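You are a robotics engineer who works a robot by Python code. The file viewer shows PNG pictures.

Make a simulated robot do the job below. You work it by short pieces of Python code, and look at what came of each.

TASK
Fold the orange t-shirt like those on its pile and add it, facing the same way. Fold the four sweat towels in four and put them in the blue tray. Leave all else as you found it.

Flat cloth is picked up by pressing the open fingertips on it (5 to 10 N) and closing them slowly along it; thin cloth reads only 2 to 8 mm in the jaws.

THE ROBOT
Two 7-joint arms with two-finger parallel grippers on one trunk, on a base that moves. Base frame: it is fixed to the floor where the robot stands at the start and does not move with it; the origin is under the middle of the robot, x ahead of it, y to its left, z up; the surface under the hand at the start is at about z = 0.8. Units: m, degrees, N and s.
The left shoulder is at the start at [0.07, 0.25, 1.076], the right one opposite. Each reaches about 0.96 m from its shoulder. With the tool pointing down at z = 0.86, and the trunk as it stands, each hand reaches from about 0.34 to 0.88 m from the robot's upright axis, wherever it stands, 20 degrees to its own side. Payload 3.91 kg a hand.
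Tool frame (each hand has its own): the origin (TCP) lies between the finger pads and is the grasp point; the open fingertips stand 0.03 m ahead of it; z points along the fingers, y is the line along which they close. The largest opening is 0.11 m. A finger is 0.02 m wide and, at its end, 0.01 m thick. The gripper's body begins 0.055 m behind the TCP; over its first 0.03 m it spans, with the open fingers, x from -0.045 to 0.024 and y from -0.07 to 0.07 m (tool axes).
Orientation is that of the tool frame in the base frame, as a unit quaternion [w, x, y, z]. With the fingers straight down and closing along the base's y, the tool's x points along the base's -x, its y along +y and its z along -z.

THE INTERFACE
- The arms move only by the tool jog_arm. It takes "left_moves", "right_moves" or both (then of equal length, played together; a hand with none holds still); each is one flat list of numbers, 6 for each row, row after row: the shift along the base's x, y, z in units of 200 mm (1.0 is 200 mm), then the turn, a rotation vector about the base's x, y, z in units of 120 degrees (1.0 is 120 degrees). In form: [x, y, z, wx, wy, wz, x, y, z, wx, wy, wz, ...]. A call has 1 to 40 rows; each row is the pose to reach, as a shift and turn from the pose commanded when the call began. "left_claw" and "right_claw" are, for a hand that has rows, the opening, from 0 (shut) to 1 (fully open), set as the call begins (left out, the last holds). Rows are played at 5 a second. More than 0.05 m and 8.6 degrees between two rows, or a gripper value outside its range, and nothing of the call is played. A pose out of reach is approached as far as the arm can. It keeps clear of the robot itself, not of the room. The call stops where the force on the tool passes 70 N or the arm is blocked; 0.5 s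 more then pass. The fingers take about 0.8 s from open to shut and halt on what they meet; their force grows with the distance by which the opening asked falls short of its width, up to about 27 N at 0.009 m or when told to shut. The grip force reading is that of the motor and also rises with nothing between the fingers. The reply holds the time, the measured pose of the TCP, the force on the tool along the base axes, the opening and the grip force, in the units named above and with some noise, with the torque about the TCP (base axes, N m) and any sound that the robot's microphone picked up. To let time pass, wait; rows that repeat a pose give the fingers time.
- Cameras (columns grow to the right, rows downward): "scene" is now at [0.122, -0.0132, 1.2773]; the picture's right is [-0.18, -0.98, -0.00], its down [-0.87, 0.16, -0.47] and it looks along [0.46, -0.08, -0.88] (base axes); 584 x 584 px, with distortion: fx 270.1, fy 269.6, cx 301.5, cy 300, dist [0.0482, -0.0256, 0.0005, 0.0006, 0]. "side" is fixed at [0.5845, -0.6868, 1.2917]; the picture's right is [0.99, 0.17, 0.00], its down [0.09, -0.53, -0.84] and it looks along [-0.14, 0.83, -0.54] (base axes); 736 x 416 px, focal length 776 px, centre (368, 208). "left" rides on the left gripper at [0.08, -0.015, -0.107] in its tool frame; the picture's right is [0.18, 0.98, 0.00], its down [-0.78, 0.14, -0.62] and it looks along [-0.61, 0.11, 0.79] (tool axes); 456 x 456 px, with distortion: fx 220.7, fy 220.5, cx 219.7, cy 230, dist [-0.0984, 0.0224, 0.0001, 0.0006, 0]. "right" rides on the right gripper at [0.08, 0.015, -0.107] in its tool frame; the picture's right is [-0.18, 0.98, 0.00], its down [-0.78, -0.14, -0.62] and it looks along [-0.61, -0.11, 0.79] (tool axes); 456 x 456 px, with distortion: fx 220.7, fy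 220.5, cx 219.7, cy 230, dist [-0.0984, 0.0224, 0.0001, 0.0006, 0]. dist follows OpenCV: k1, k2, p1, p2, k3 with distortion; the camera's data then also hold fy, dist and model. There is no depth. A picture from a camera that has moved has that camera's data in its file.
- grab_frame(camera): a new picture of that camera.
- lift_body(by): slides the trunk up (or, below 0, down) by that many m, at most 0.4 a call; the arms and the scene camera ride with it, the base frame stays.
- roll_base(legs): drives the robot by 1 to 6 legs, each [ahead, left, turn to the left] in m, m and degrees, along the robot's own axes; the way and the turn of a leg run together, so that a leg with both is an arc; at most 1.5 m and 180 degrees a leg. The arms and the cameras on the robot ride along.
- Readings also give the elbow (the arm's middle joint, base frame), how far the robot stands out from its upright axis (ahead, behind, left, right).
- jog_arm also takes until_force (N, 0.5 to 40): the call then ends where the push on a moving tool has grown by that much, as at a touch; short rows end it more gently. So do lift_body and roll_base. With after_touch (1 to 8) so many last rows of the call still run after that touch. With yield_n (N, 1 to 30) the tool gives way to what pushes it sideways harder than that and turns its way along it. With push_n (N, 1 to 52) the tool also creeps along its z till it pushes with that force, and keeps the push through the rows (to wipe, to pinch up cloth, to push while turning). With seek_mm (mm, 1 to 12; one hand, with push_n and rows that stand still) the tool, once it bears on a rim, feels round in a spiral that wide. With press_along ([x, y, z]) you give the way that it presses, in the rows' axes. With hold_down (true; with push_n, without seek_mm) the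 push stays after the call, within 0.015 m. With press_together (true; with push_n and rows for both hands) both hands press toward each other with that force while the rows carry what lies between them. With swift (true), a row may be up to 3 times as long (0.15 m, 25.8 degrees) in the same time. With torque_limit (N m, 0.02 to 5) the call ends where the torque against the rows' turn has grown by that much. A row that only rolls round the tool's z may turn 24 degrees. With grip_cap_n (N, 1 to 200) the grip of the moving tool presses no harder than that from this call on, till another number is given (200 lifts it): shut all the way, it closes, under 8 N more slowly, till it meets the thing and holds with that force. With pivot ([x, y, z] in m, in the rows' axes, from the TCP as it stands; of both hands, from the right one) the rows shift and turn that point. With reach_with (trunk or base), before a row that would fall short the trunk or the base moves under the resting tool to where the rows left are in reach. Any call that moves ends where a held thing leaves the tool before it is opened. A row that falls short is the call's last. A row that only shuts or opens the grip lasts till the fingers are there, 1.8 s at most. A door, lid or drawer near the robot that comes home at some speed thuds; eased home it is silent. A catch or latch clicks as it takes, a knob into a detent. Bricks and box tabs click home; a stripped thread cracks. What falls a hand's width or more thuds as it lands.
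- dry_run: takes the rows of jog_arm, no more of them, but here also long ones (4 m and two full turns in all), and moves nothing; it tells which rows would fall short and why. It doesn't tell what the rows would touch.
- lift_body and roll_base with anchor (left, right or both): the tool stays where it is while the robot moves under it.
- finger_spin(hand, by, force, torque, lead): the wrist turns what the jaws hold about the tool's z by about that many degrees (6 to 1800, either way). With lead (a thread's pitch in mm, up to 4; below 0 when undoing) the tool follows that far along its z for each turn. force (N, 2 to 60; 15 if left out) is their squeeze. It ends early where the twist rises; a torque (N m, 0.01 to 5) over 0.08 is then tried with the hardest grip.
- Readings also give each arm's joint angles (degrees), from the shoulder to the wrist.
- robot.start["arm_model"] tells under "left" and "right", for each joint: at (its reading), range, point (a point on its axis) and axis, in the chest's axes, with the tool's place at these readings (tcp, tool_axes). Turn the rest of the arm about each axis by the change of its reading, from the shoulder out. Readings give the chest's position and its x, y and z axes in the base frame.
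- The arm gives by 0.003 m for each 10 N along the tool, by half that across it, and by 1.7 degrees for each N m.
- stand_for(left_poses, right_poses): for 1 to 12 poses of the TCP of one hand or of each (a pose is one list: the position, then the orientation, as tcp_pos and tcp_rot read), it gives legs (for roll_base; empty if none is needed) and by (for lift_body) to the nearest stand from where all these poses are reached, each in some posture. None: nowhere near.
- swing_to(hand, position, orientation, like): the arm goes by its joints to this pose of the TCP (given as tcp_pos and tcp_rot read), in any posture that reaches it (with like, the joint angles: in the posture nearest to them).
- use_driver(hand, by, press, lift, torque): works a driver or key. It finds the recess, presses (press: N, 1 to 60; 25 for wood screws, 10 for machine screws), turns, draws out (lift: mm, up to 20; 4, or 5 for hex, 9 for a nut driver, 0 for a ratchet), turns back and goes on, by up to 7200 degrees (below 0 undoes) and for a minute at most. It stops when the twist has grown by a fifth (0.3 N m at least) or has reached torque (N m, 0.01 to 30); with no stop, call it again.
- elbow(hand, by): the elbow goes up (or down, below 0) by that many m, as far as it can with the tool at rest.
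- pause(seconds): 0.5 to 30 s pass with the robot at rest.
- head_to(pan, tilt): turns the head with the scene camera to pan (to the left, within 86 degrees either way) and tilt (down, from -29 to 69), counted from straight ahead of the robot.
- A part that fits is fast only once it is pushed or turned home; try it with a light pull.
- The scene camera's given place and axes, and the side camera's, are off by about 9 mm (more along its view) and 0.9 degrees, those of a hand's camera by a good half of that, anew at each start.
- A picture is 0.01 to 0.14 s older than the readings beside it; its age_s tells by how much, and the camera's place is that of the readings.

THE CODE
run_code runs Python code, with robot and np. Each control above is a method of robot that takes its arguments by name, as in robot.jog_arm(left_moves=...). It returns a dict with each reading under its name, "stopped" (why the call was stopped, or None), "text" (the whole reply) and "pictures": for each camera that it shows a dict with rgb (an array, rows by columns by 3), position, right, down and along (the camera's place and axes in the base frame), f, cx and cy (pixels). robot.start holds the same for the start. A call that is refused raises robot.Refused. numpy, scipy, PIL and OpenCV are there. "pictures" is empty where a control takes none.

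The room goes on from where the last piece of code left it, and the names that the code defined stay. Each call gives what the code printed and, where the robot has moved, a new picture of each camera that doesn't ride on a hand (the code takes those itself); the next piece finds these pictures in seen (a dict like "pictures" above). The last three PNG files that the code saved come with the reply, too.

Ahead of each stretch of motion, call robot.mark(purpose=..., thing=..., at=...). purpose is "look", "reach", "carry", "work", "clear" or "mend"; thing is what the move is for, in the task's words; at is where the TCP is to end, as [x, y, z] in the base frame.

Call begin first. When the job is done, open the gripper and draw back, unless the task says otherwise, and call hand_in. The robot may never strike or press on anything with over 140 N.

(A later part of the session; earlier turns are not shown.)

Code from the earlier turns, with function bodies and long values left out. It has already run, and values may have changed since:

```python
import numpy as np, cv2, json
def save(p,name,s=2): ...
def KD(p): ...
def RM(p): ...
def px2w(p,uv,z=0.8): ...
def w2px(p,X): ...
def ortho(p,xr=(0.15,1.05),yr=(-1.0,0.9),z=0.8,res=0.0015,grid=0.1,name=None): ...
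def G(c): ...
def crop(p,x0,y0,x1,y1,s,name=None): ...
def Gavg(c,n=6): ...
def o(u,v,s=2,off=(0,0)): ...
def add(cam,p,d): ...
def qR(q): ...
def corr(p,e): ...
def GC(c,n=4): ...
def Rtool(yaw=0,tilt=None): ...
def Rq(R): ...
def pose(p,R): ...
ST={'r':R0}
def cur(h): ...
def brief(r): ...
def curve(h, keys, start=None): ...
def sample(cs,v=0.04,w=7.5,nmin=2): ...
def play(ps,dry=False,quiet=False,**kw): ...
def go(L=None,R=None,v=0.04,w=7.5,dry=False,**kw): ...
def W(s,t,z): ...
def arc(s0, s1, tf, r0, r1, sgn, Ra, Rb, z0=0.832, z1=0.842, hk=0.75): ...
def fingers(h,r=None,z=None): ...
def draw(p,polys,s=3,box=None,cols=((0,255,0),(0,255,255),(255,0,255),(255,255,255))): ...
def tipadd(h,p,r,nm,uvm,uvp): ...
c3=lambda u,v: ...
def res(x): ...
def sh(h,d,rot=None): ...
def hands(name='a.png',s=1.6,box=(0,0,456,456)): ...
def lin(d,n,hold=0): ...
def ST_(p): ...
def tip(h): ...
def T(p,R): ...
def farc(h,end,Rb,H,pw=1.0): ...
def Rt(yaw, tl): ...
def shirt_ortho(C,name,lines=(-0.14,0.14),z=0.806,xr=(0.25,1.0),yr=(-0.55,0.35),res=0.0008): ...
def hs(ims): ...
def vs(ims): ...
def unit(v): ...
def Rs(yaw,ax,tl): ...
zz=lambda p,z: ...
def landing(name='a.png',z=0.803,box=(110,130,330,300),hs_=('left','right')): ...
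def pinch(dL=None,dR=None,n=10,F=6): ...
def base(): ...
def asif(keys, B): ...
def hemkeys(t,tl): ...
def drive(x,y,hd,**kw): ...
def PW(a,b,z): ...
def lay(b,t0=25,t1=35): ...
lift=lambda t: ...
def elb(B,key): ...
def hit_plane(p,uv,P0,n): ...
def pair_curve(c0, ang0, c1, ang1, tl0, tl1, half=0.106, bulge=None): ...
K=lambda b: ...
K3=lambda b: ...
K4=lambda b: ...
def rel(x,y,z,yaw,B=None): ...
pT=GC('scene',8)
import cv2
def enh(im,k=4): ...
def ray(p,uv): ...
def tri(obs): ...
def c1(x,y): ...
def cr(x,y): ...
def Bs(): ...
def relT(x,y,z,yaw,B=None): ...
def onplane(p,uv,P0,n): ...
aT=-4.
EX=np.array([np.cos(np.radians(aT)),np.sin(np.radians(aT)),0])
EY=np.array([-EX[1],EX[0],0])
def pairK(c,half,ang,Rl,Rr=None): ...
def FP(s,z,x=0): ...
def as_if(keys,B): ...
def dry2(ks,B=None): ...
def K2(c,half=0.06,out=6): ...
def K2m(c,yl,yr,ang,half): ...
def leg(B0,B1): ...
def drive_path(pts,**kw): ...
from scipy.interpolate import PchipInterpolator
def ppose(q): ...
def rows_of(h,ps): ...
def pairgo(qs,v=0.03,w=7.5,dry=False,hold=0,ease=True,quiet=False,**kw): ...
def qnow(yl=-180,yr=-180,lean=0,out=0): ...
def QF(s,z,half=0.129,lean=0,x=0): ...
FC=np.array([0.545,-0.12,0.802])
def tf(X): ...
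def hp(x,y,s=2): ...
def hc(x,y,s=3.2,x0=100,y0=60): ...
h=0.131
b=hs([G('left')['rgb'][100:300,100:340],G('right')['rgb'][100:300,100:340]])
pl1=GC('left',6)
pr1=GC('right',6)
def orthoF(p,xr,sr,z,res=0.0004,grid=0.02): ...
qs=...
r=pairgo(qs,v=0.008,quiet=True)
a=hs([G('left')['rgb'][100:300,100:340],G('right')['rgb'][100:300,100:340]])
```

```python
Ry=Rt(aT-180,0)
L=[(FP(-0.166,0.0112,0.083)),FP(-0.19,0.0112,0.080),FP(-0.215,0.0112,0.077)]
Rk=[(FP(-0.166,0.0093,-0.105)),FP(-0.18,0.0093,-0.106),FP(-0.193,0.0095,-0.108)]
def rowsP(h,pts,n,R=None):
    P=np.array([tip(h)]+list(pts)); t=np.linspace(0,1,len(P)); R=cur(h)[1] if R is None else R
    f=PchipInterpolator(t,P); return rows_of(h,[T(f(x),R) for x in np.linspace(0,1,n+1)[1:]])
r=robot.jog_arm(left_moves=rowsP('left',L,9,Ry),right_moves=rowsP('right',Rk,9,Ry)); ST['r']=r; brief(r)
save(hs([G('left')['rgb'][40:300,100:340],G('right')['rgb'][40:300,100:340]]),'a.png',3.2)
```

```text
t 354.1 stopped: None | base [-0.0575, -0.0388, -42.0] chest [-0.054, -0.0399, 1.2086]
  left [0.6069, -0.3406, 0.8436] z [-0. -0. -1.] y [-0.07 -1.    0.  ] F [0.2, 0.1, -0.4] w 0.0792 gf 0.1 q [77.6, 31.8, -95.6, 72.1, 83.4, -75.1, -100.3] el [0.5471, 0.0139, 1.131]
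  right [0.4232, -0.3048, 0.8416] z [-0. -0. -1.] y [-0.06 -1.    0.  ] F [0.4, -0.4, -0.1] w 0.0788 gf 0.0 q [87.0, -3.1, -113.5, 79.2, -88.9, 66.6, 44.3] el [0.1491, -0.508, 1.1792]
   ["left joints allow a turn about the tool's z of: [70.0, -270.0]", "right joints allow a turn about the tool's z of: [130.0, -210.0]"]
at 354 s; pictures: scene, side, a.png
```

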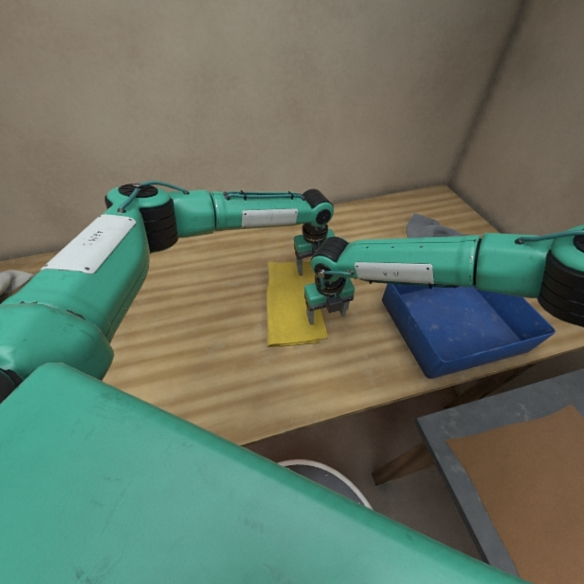

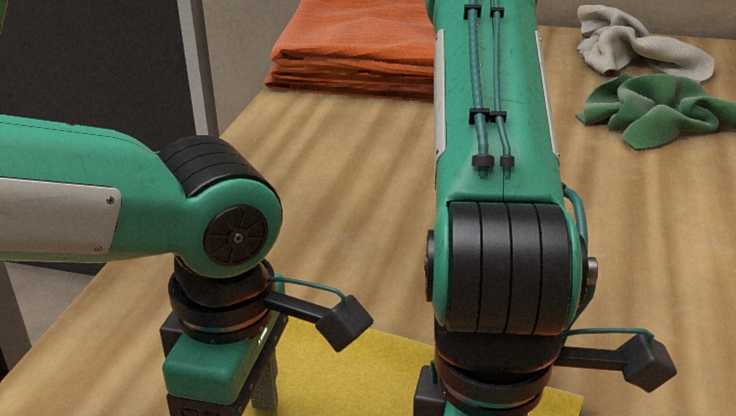

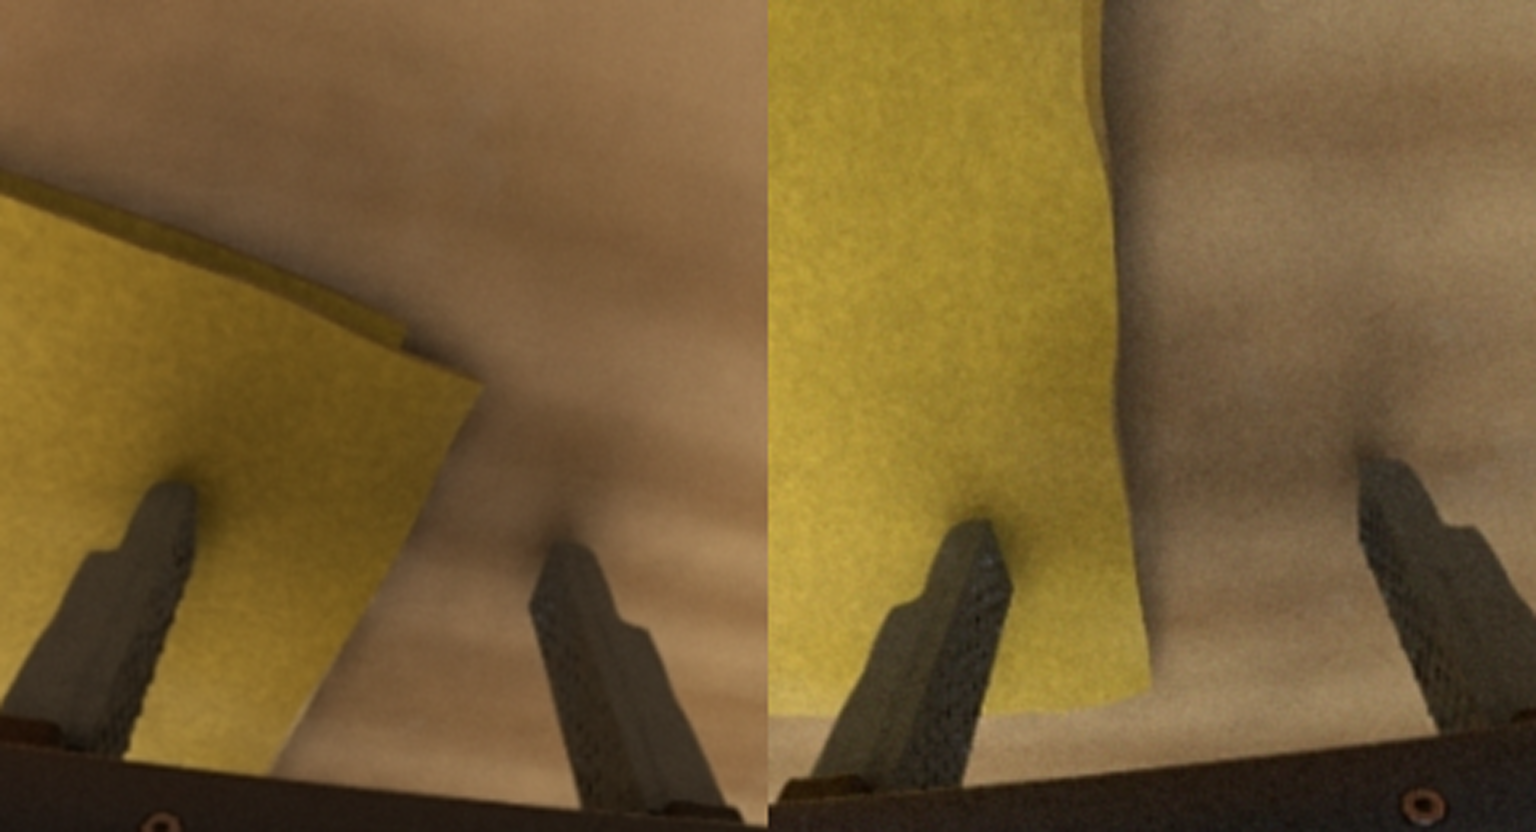

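```python
pl1=GC('left',6); pr1=GC('right',6); p1=GC('scene',6)
save(hs([orthoF(p,(-0.2,0.18),(-0.26,0.02),0.808,0.0005) for p in (pl1,pr1,p1)]),'a.png',1.15)
```

```text
at 354 s; pictures: a.png
```

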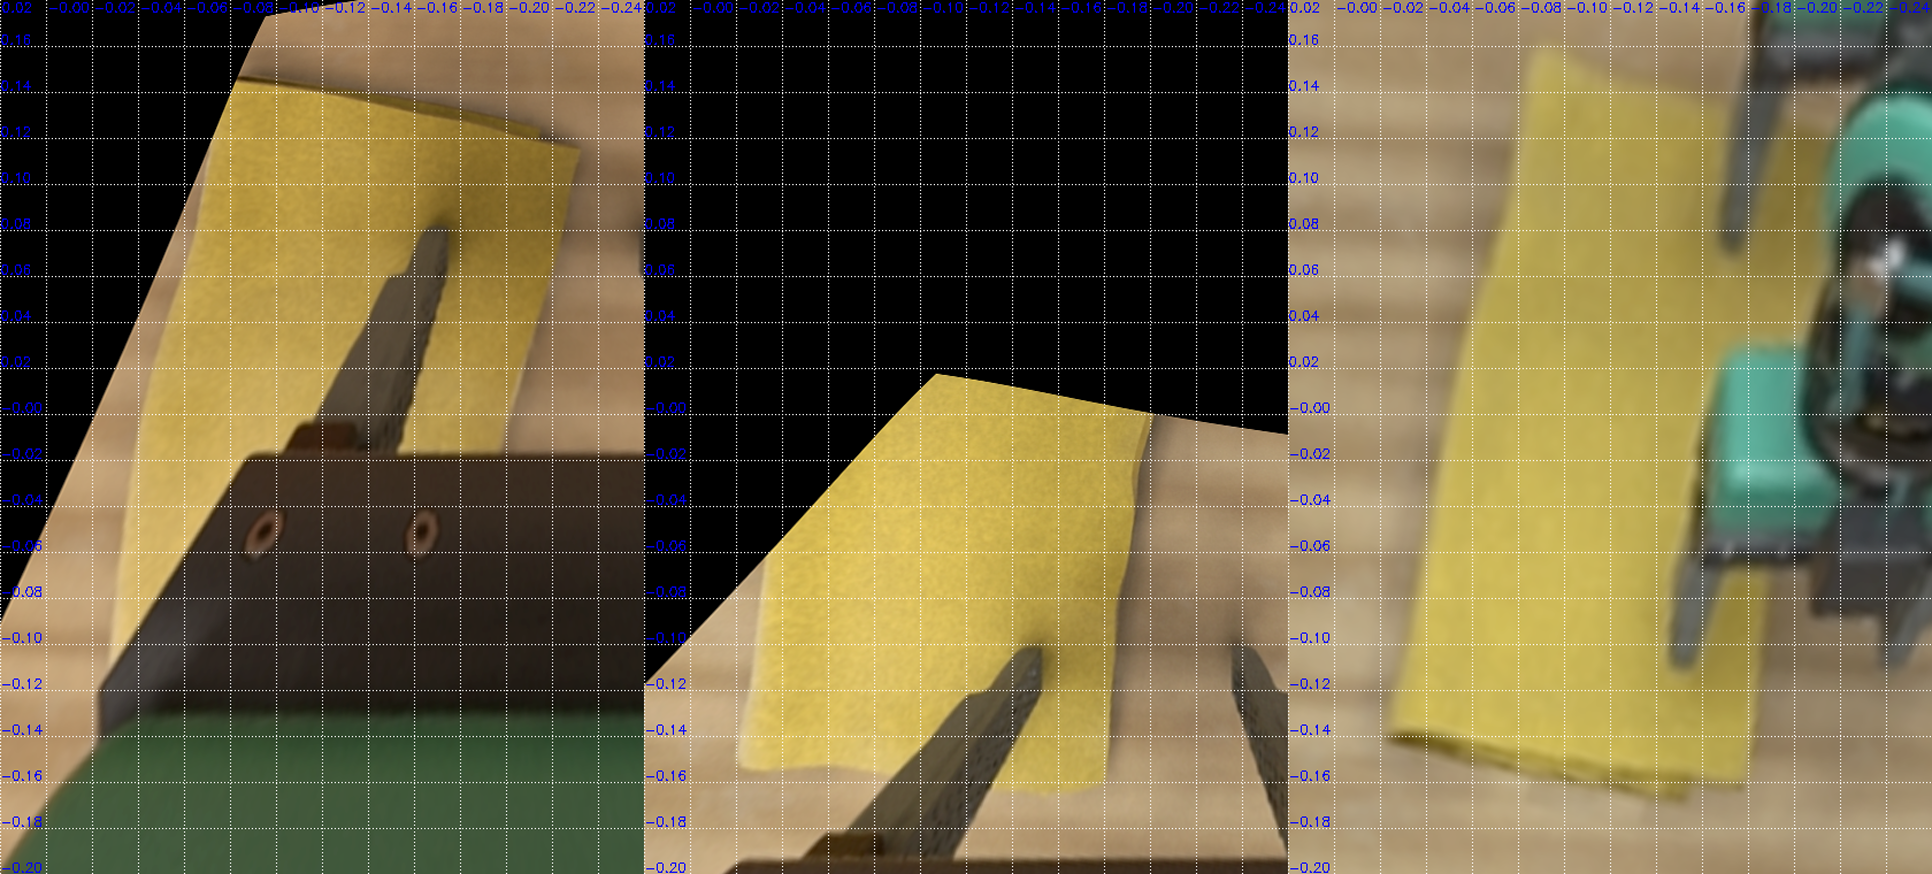

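```python
C2=FP(-0.121,0,-0.010); A2=76.3
robot.mark(purpose="reach", thing="yellow sweat towel, middle line", at=list(C2+[0,0,0.04]))
q0=qnow(); q0[6]=-184-q0[3]; q0[7]=-184-q0[3]; print(q0)
def Q2(c,z,ang,half=0.058,lean=0,out=2): return np.array([c[0],c[1],z,ang,half,lean,-180,-360,out])
qm=np.array([*(FP(-0.17,0.055,-0.012)),20,0.095,0,-180,-255,0])
qs=[q0,np.array([*(FP(-0.198,0.03,-0.014)),q0[3]+4,0.096,0,q0[6]-2,q0[7]-10,0]),qm,Q2(C2,0.845,A2)]
if pairgo(qs,v=0.03,w=8.2,dry=True):
    r=pairgo(qs,v=0.03,w=8.2,left_claw=0.05/0.11,right_claw=0.05/0.11)
    pl1=GC('left',6); pr1=GC('right',6); p1=GC('scene',6)
    save(hs([orthoF(p,(-0.2,0.18),(-0.26,0.02),0.809,0.0005) for p in (pl1,pr1)]),'a.png',1.4)
    print(tf(tip('left')),tf(tip('right')))
```

```text
[ 5.15046967e-01 -3.22789987e-01  8.12600150e-01 -1.10096179e+01
  9.35730093e-02  0.00000000e+00 -1.72990382e+02 -1.72990382e+02
  0.00000000e+00]
DRY 16 every row is in reach
t 357.8 stopped: None | base [-0.0575, -0.0388, -42.0] chest [-0.054, -0.0398, 1.2093]
  left [0.5402, -0.1817, 0.8748] z [-0.   -0.03 -1.  ] y [ 0.97 -0.23  0.01] F [0.2, 0.2, -0.4] w 0.0502 gf 0.0 q [76.4, 56.7, -94.6, 107.8, 77.7, -75.3, -8.4] el [0.5499, 0.186, 1.152]
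  right [0.5124, -0.2973, 0.8749] z [ 0.01  0.03 -1.  ] y [-0.97  0.23 -0.  ] F [0.1, -0.6, -0.3] w 0.0498 gf 0.1 q [86.9, -13.4, -111.1, 56.8, -79.5, 70.0, 130.2] el [0.1871, -0.446, 1.1809]
   ["left joints allow a turn about the tool's z of: [160.0, -150.0]", "right joints allow a turn about the tool's z of: [40.0, -170.0]"]
[[-0.0005 -0.0629  0.0428]] [[-0.02   -0.1781  0.0429]]
at 358 s; pictures: scene, side, a.png
```

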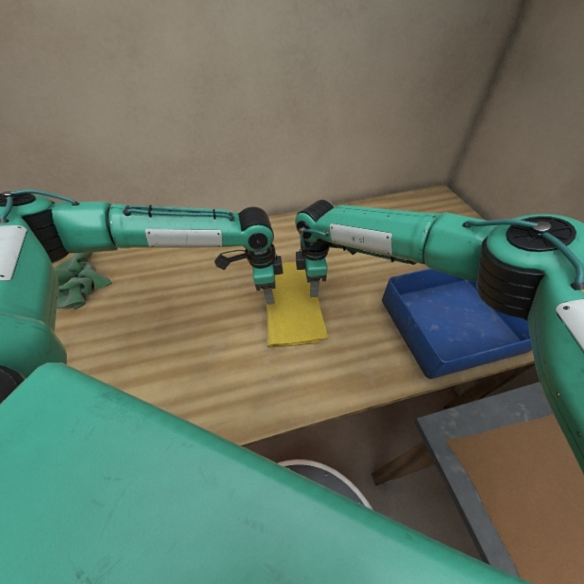

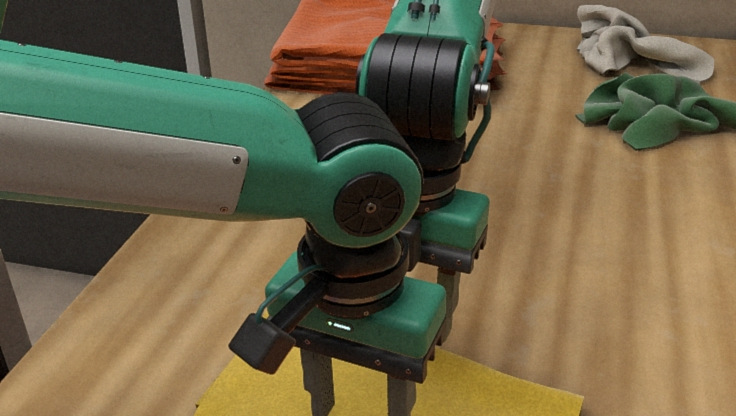

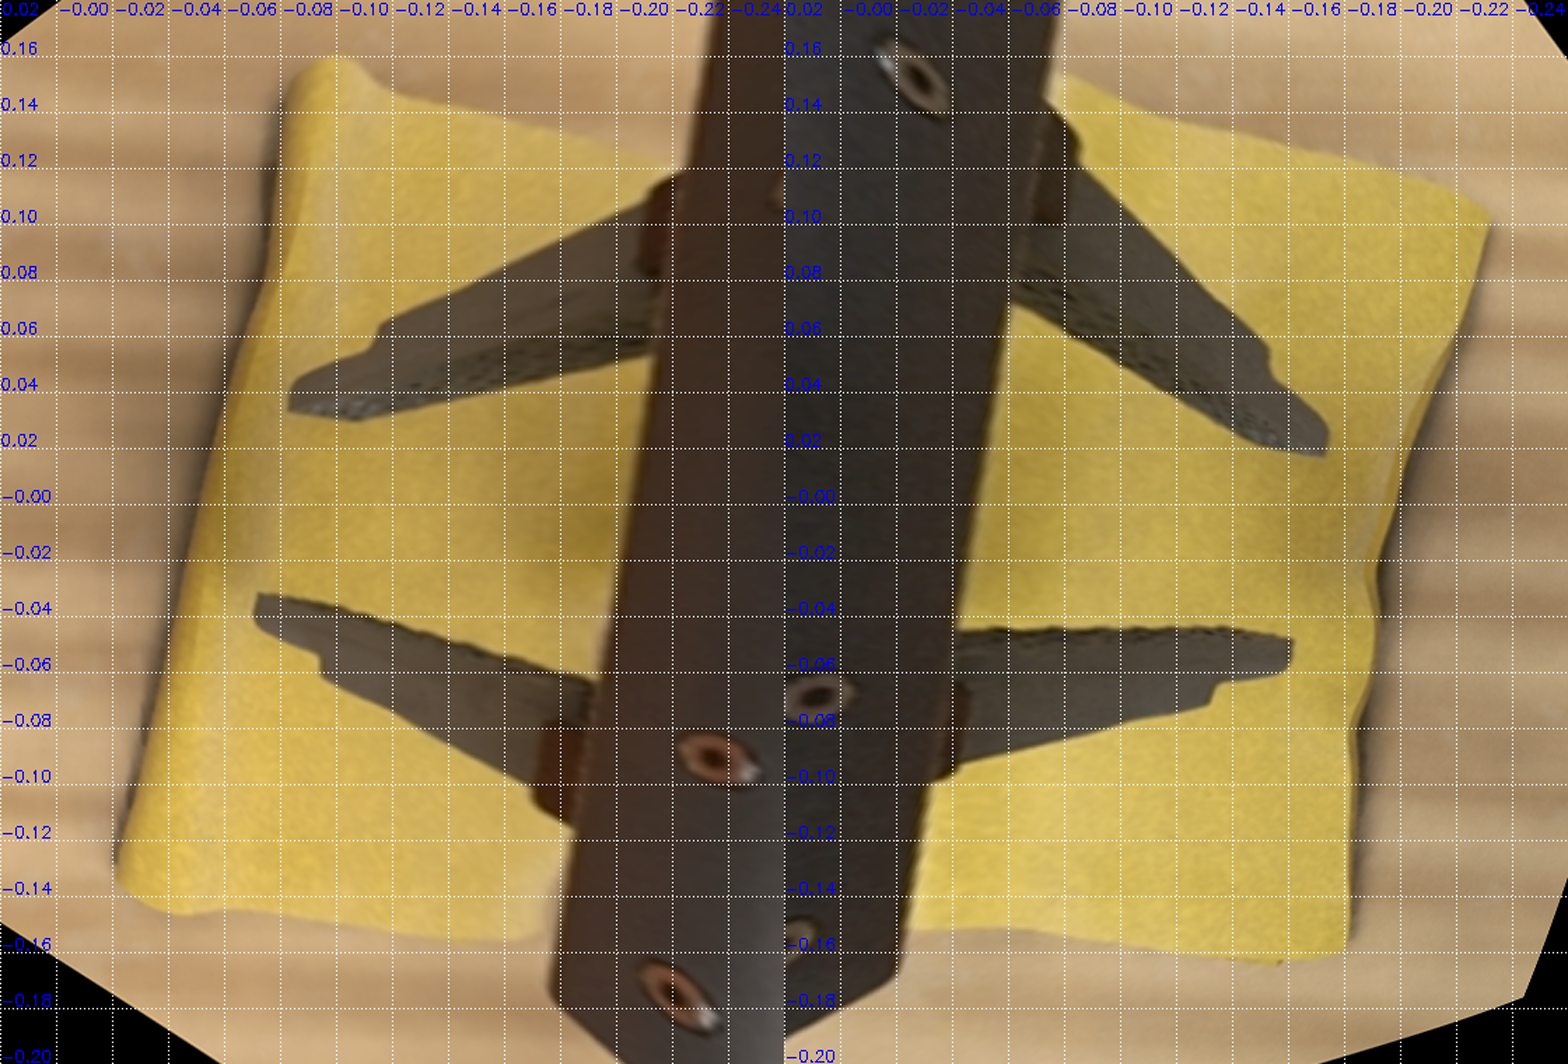

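```python
C2=FP(-0.1205,0,-0.0105); A2=73.0
q1=Q2(C2,0.8125,A2,0.0545); q1[6]+=1.5; q1[7]+=1.5
r=pairgo([ST['q'],q1],v=0.012,quiet=True)
r=pinch([0,0,0],[0,0,0],n=14,F=6)
hands('a.png',2)
```

```text
pressed [([0.5428, -0.1868, 0.844], [0.2, -0.3, 5.2]), ([0.5105, -0.2923, 0.8361], [0.2, -1.5, 2.4])]
closing [0.0101, 0.0178]
t 367.4 stopped: None | base [-0.0575, -0.0388, -42.0] chest [-0.0547, -0.0393, 1.2095]
  left [0.5429, -0.1871, 0.8386] z [-0.01 -0.04 -1.  ] y [ 0.96 -0.27  0.  ] F [0.0, 0.0, 6.1] w 0.0061 gf 16.2 q [72.9, 54.8, -95.1, 104.2, 75.7, -71.8, -11.7] el [0.5489, 0.1761, 1.1339]
  right [0.5107, -0.2912, 0.8355] z [ 0.01  0.04 -1.  ] y [-0.96  0.27 -0.  ] F [1.2, 0.3, 6.6] w 0.0086 gf 23.0 q [83.2, -14.7, -112.9, 54.3, -81.1, 67.4, 132.1] el [0.189, -0.437, 1.1561]
   ["left joints allow a turn about the tool's z of: [160.0, -140.0]", "right joints allow a turn about the tool's z of: [40.0, -160.0]"]
at 367 s; pictures: scene, side, a.png
```

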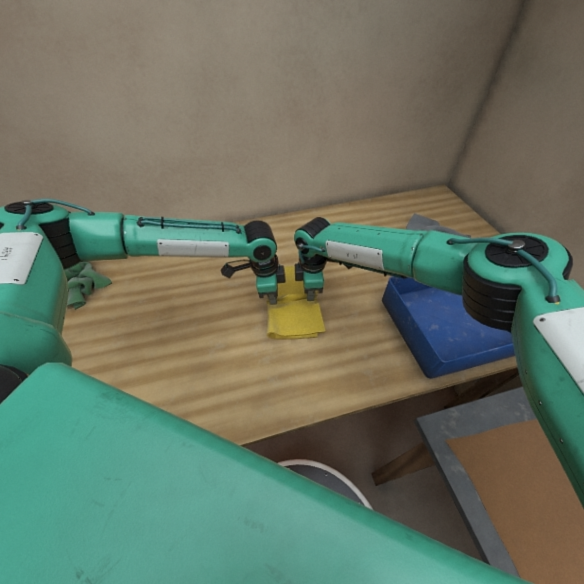

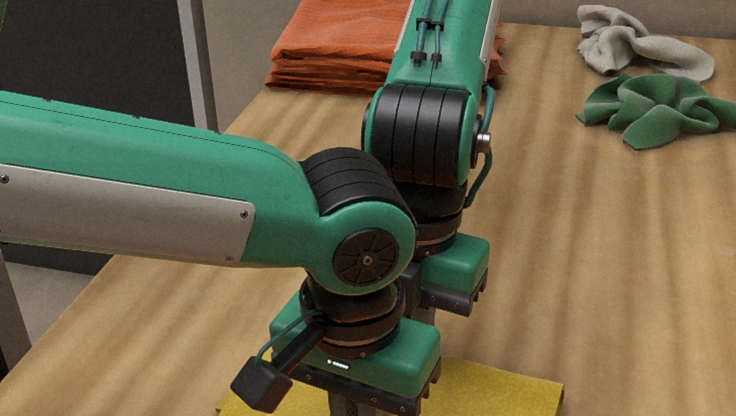

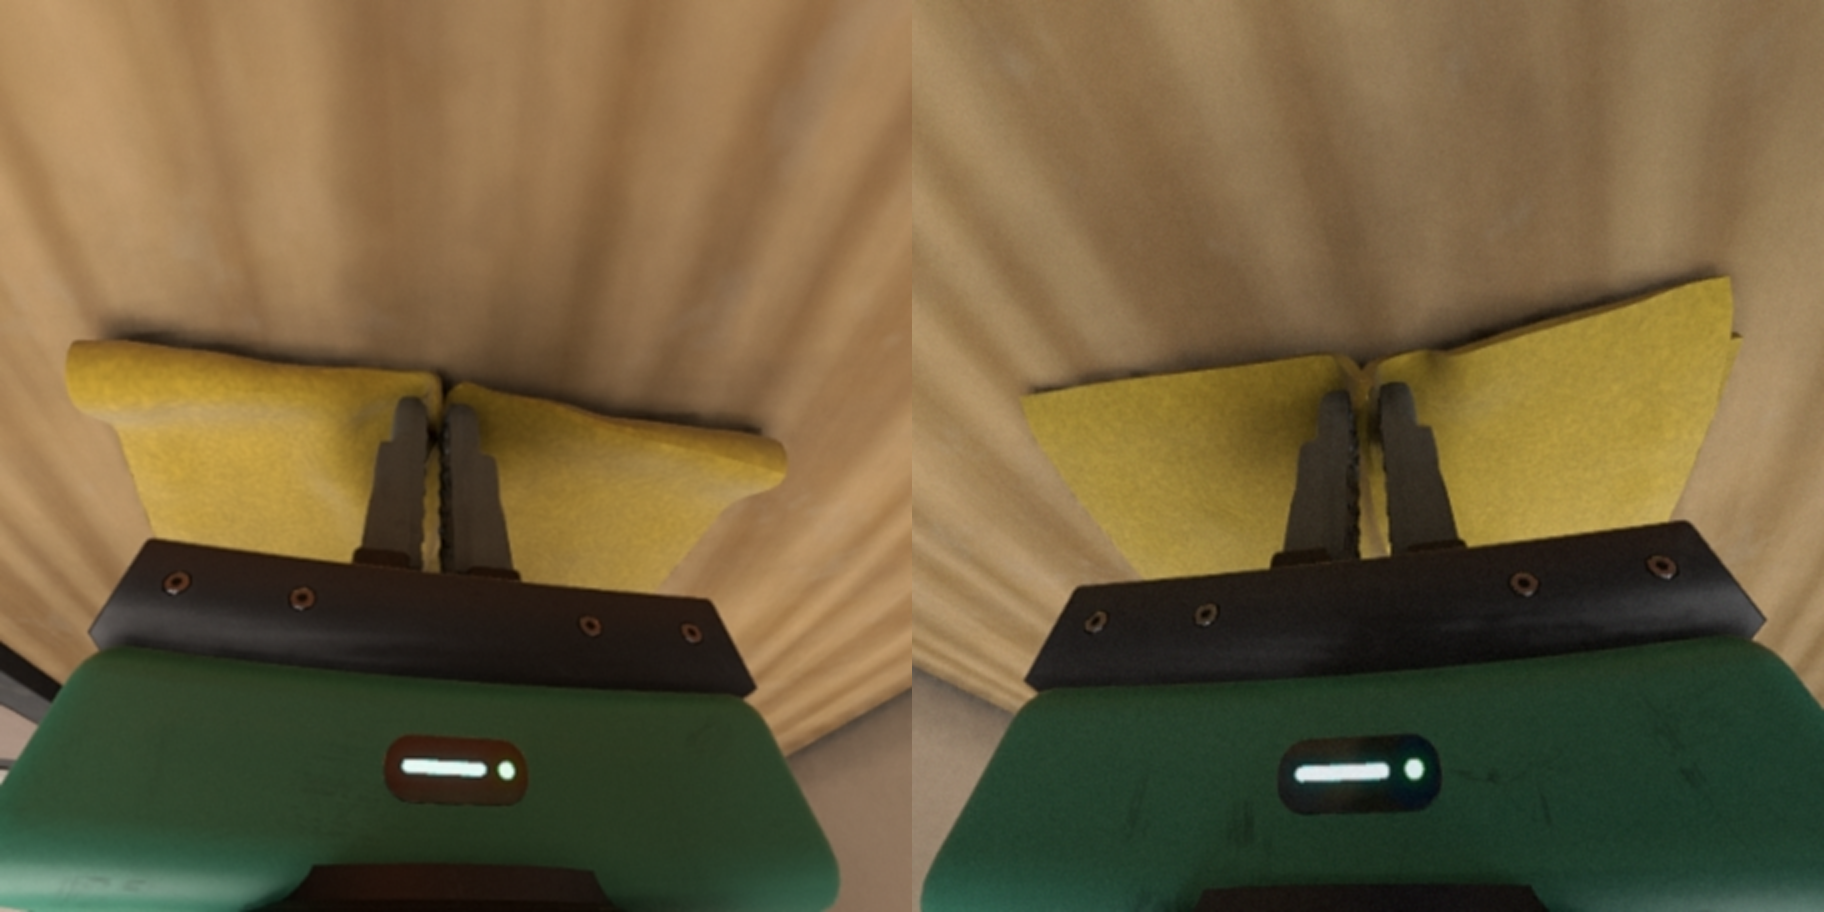

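```python
robot.mark(purpose="work", thing="yellow sweat towel, second fold", at=[C2[0],C2[1],1.02])
q=qnow(-178.5,-358.5,0,2); print(q)
q1=q.copy(); q1[2]=0.87; q1[4]=0.0555
q2=q.copy(); q2[2]=0.985; q2[4]=0.056; q2[1]-=0.01
r=pairgo([q,q1,q2],v=0.018,hold=1)
p1=GC('scene',4); crop(p1,220,200,370,370,6,'b.png')
hands('a.png',2)
```

```text
[ 5.26814463e-01 -2.39216399e-01  8.07075053e-01  7.28040998e+01
  5.32592564e-02  0.00000000e+00 -1.78500000e+02 -3.58500000e+02
  2.00000000e+00]
t 370.3 stopped: None | base [-0.0575, -0.0388, -42.0] chest [-0.0537, -0.0399, 1.2096]
  left [0.543, -0.1947, 1.0121] z [-0.01 -0.03 -1.  ] y [ 0.96 -0.27 -0.01] F [-0.6, -3.8, -0.5] w 0.0053 gf 27.3 q [86.7, 56.9, -86.8, 109.7, 89.0, -89.1, -11.1] el [0.555, 0.183, 1.196]
  right [0.5095, -0.3028, 1.0112] z [ 0.01  0.03 -1.  ] y [-0.96  0.26  0.  ] F [1.1, 3.0, -0.9] w 0.0084 gf 22.7 q [98.2, -10.1, -104.1, 62.7, -74.1, 78.8, 133.4] el [0.1751, -0.4649, 1.2601]
   ["left joints allow a turn about the tool's z of: [160.0, -150.0]", "right joints allow a turn about the tool's z of: [40.0, -160.0]"]
at 371 s; pictures: scene, side, b.png, a.png
```

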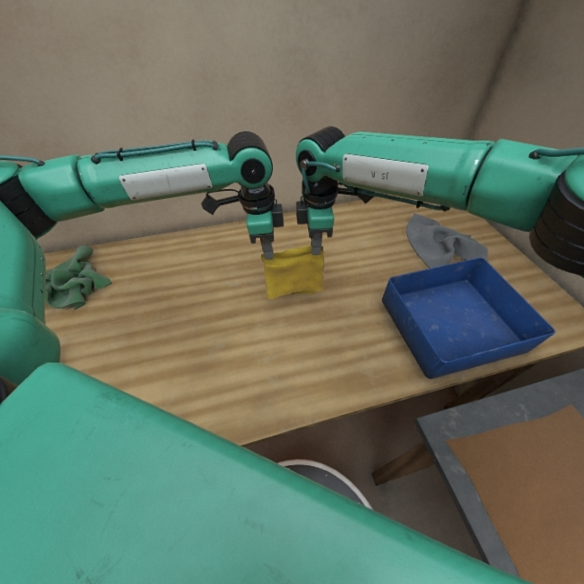

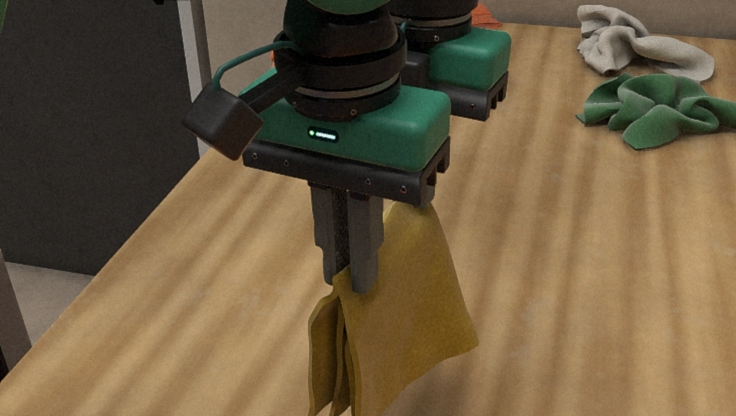

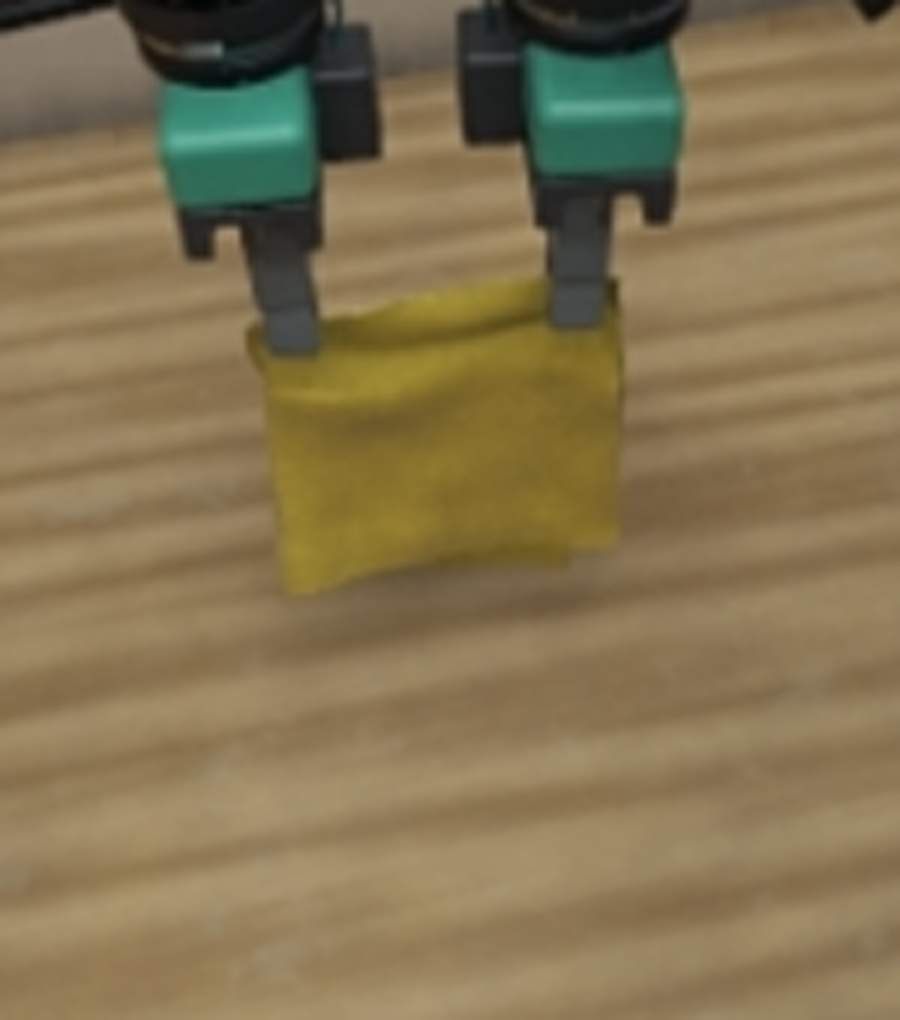

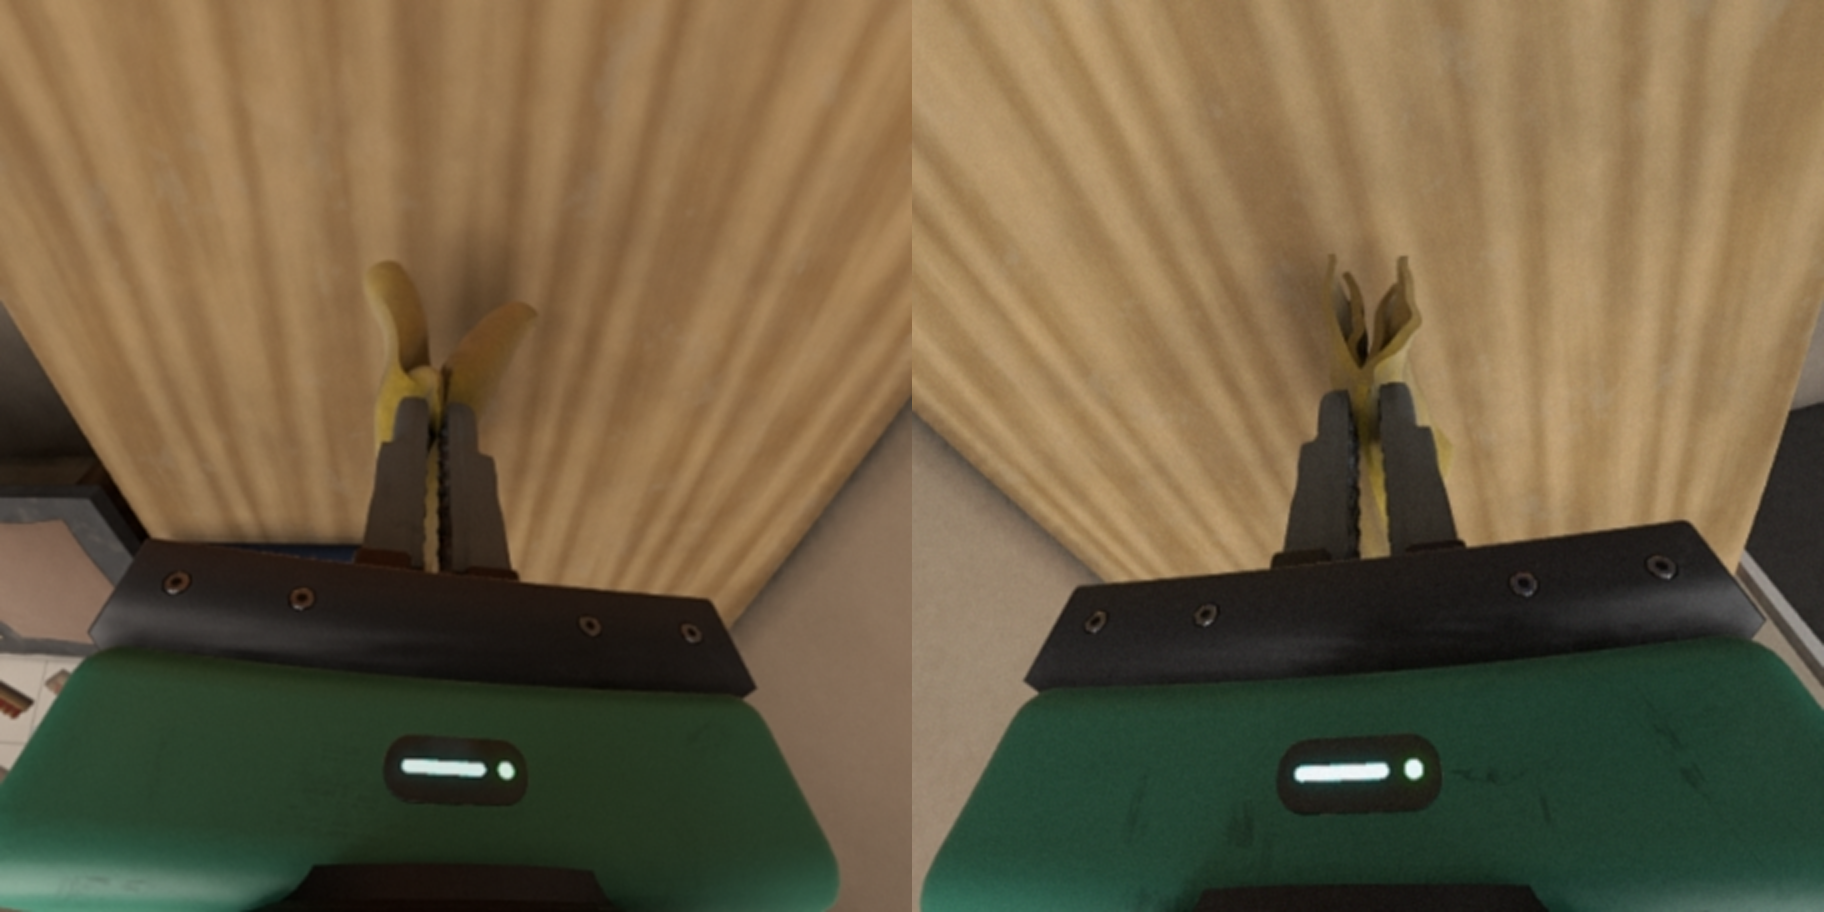

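```python
p1=GC('scene',8)
a=crop(p1,370,245,570,390,7,'a.png'); b=crop(pT,275,240,420,365,8,'b.png')
```

```text
at 371 s; pictures: a.png, b.png
```

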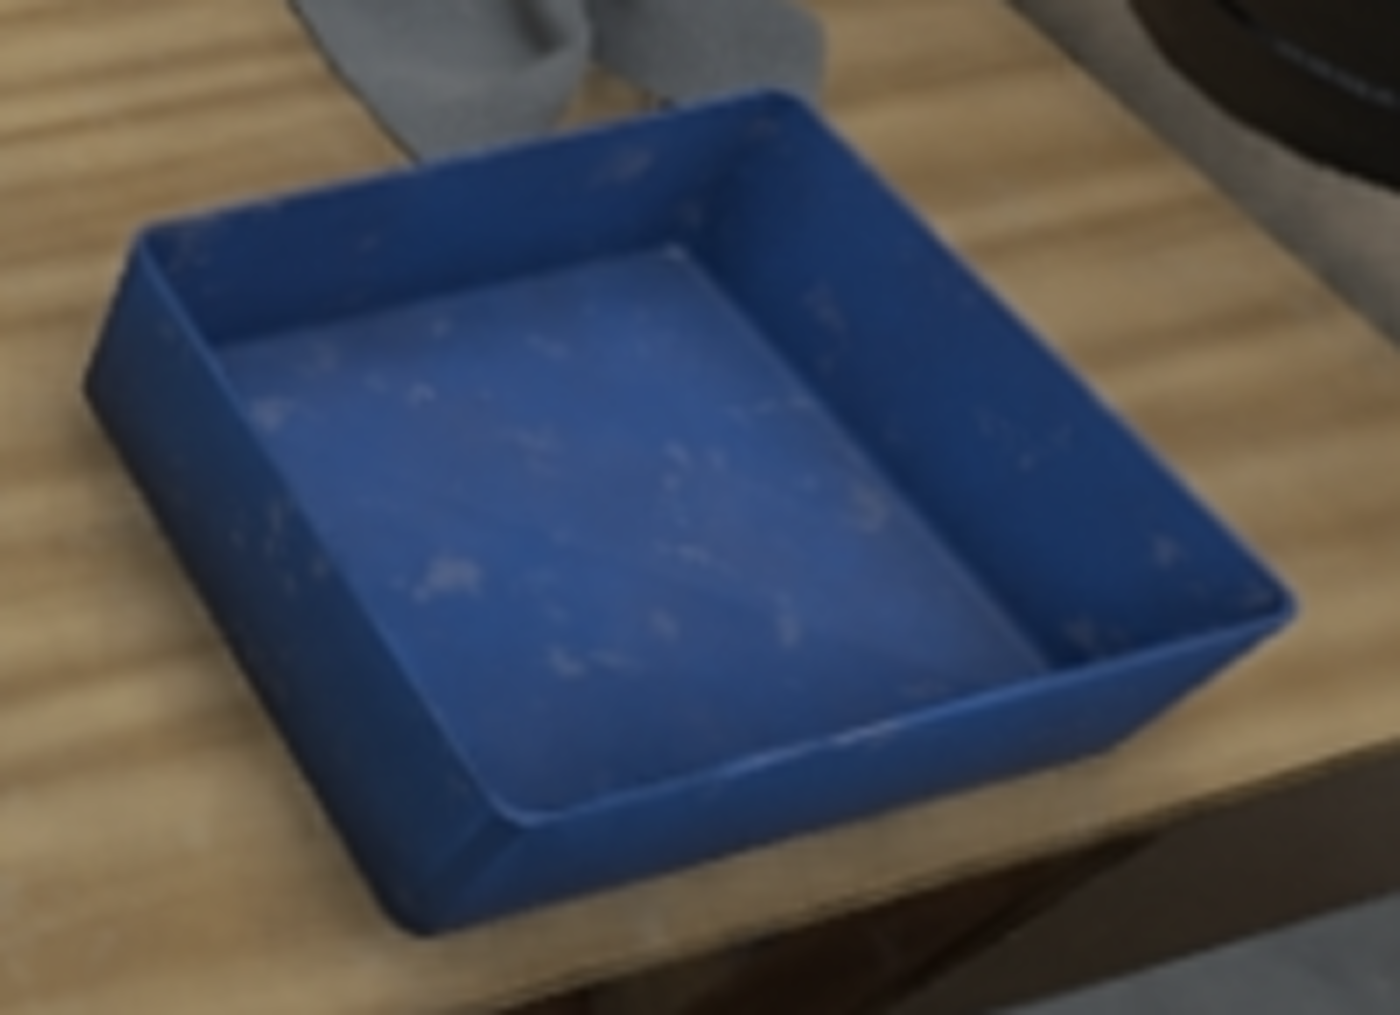

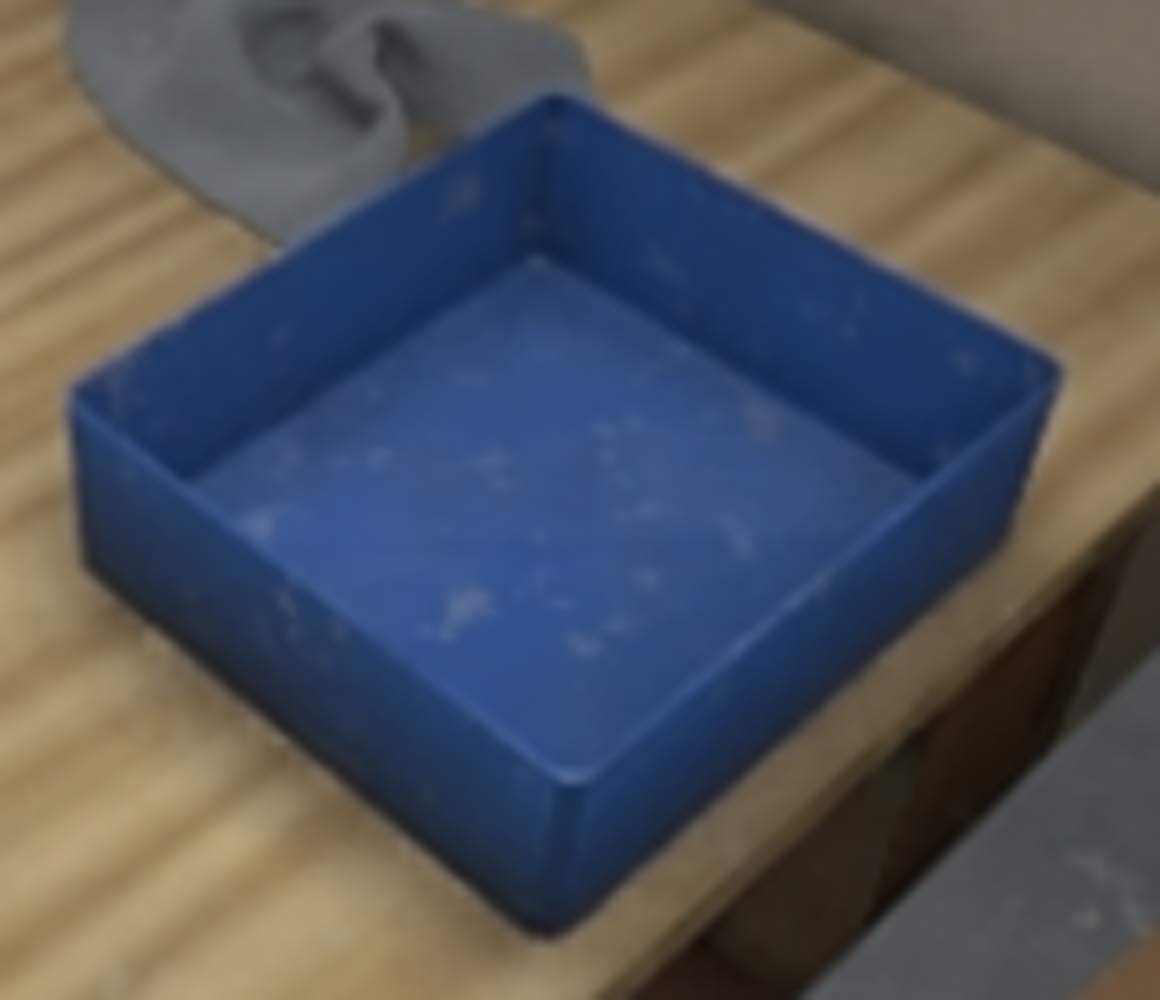

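```python
A=lambda x,y:(370+x/7-.43,245+y/7-.43); Bq=lambda x,y:(275+x/8-.44,240+y/8-.44)
top1=[A(505,832),A(130,230),A(785,85),A(1305,612)]; bot1=[A(408,945),A(82,385),A(678,245),A(1108,752)]
top2=[Bq(570,792),Bq(62,397),Bq(558,86),Bq(1070,370)]; bot2=[Bq(547,945),Bq(80,565),Bq(538,255),Bq(1008,550)]
for p,tp,bt in ((p1,top1,bot1),(pT,top2,bot2)):
    b=px2w(p,bt,0.802); print('bottom',b[:,:2].round(3).tolist())
    for z in (0.885,0.895,0.905): print(z,px2w(p,tp,z)[:,:2].round(3).tolist())
```

```text
bottom [[0.192, -0.462], [0.436, -0.483], [0.413, -0.757], [0.168, -0.731]]
0.885 [[0.194, -0.463], [0.445, -0.488], [0.421, -0.767], [0.17, -0.745]]
0.895 [[0.191, -0.457], [0.438, -0.482], [0.414, -0.755], [0.168, -0.733]]
0.905 [[0.189, -0.45], [0.431, -0.475], [0.407, -0.743], [0.166, -0.722]]
bottom [[0.194, -0.462], [0.436, -0.482], [0.414, -0.758], [0.167, -0.73]]
0.885 [[0.196, -0.464], [0.444, -0.487], [0.421, -0.77], [0.172, -0.745]]
0.895 [[0.193, -0.457], [0.436, -0.48], [0.414, -0.757], [0.168, -0.733]]
0.905 [[0.189, -0.451], [0.428, -0.473], [0.406, -0.745], [0.165, -0.721]]
at 371 s; pictures: none, as the robot has not moved
```

```python
TC=np.array([0.303,-0.6075,0.806]); aR=-5.3
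TX=np.array([np.cos(np.radians(aR)),np.sin(np.radians(aR)),0]); TY=np.array([-TX[1],TX[0],0])
def QT(u,z,lean,half=0.0535,v=0): return np.array([*(TC+u*TX+v*TY+[0,0,z]),aR+90,half,lean,-180,-360,2])
robot.mark(purpose="carry", thing="yellow sweat towel, into the blue tray", at=list(TC+[-0.05,0,0.06]))
q=ST['q']
qm=np.array([0.47,-0.42,1.06,78,0.0535,-3,-179,-359,2])
qs=[q,qm,QT(0.07,0.255,-10),QT(0.075,0.155,-20),QT(0.055,0.12,-20),QT(0.015,0.098,-18)]
pairgo(qs+[QT(-0.025,0.06,-11),QT(-0.048,0.028,-3),QT(-0.075,0.05,0)],v=0.04,dry=True)
```

```text
DRY 21 every row is in reach
at 371 s; pictures: scene, side
```

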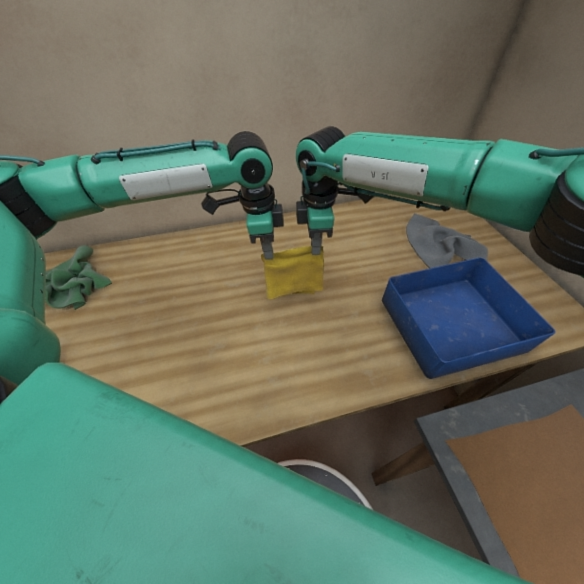

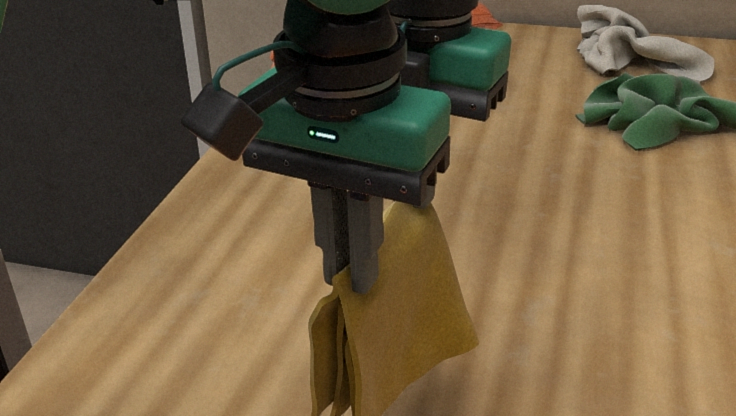

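```python
qs=[q,qm,QT(0.045,0.255,-3),QT(0.04,0.20,-5),QT(0.065,0.158,-12)]
r=pairgo(qs,v=0.035,hold=1)
hands('a.png',2)
p1=GC('scene',4); crop(p1,370,200,570,390,5,'b.png')
```

```text
t 375.4 stopped: None | base [-0.0575, -0.0388, -42.0] chest [-0.0551, -0.0412, 1.2052]
  left [0.3661, -0.5598, 0.9944] z [ 0.2  -0.05 -0.98] y [ 0.97 -0.09  0.2 ] F [0.0, -3.1, 0.2] w 0.005 gf 27.4 q [90.5, -2.3, -94.7, 65.9, 80.5, -87.1, 15.2] el [0.4352, -0.194, 1.2069]
  right [0.3543, -0.6695, 0.9937] z [ 0.21  0.02 -0.98] y [-0.97  0.1  -0.2 ] F [0.0, 2.4, -0.7] w 0.0084 gf 22.0 q [96.0, 33.1, -103.8, 76.7, -81.9, 68.9, 95.7] el [-0.0531, -0.652, 1.2359]
   ["left joints allow a turn about the tool's z of: [170.0, -150.0]", "right joints allow a turn about the tool's z of: [80.0, -170.0]"]
at 377 s; pictures: scene, side, a.png, b.png
```

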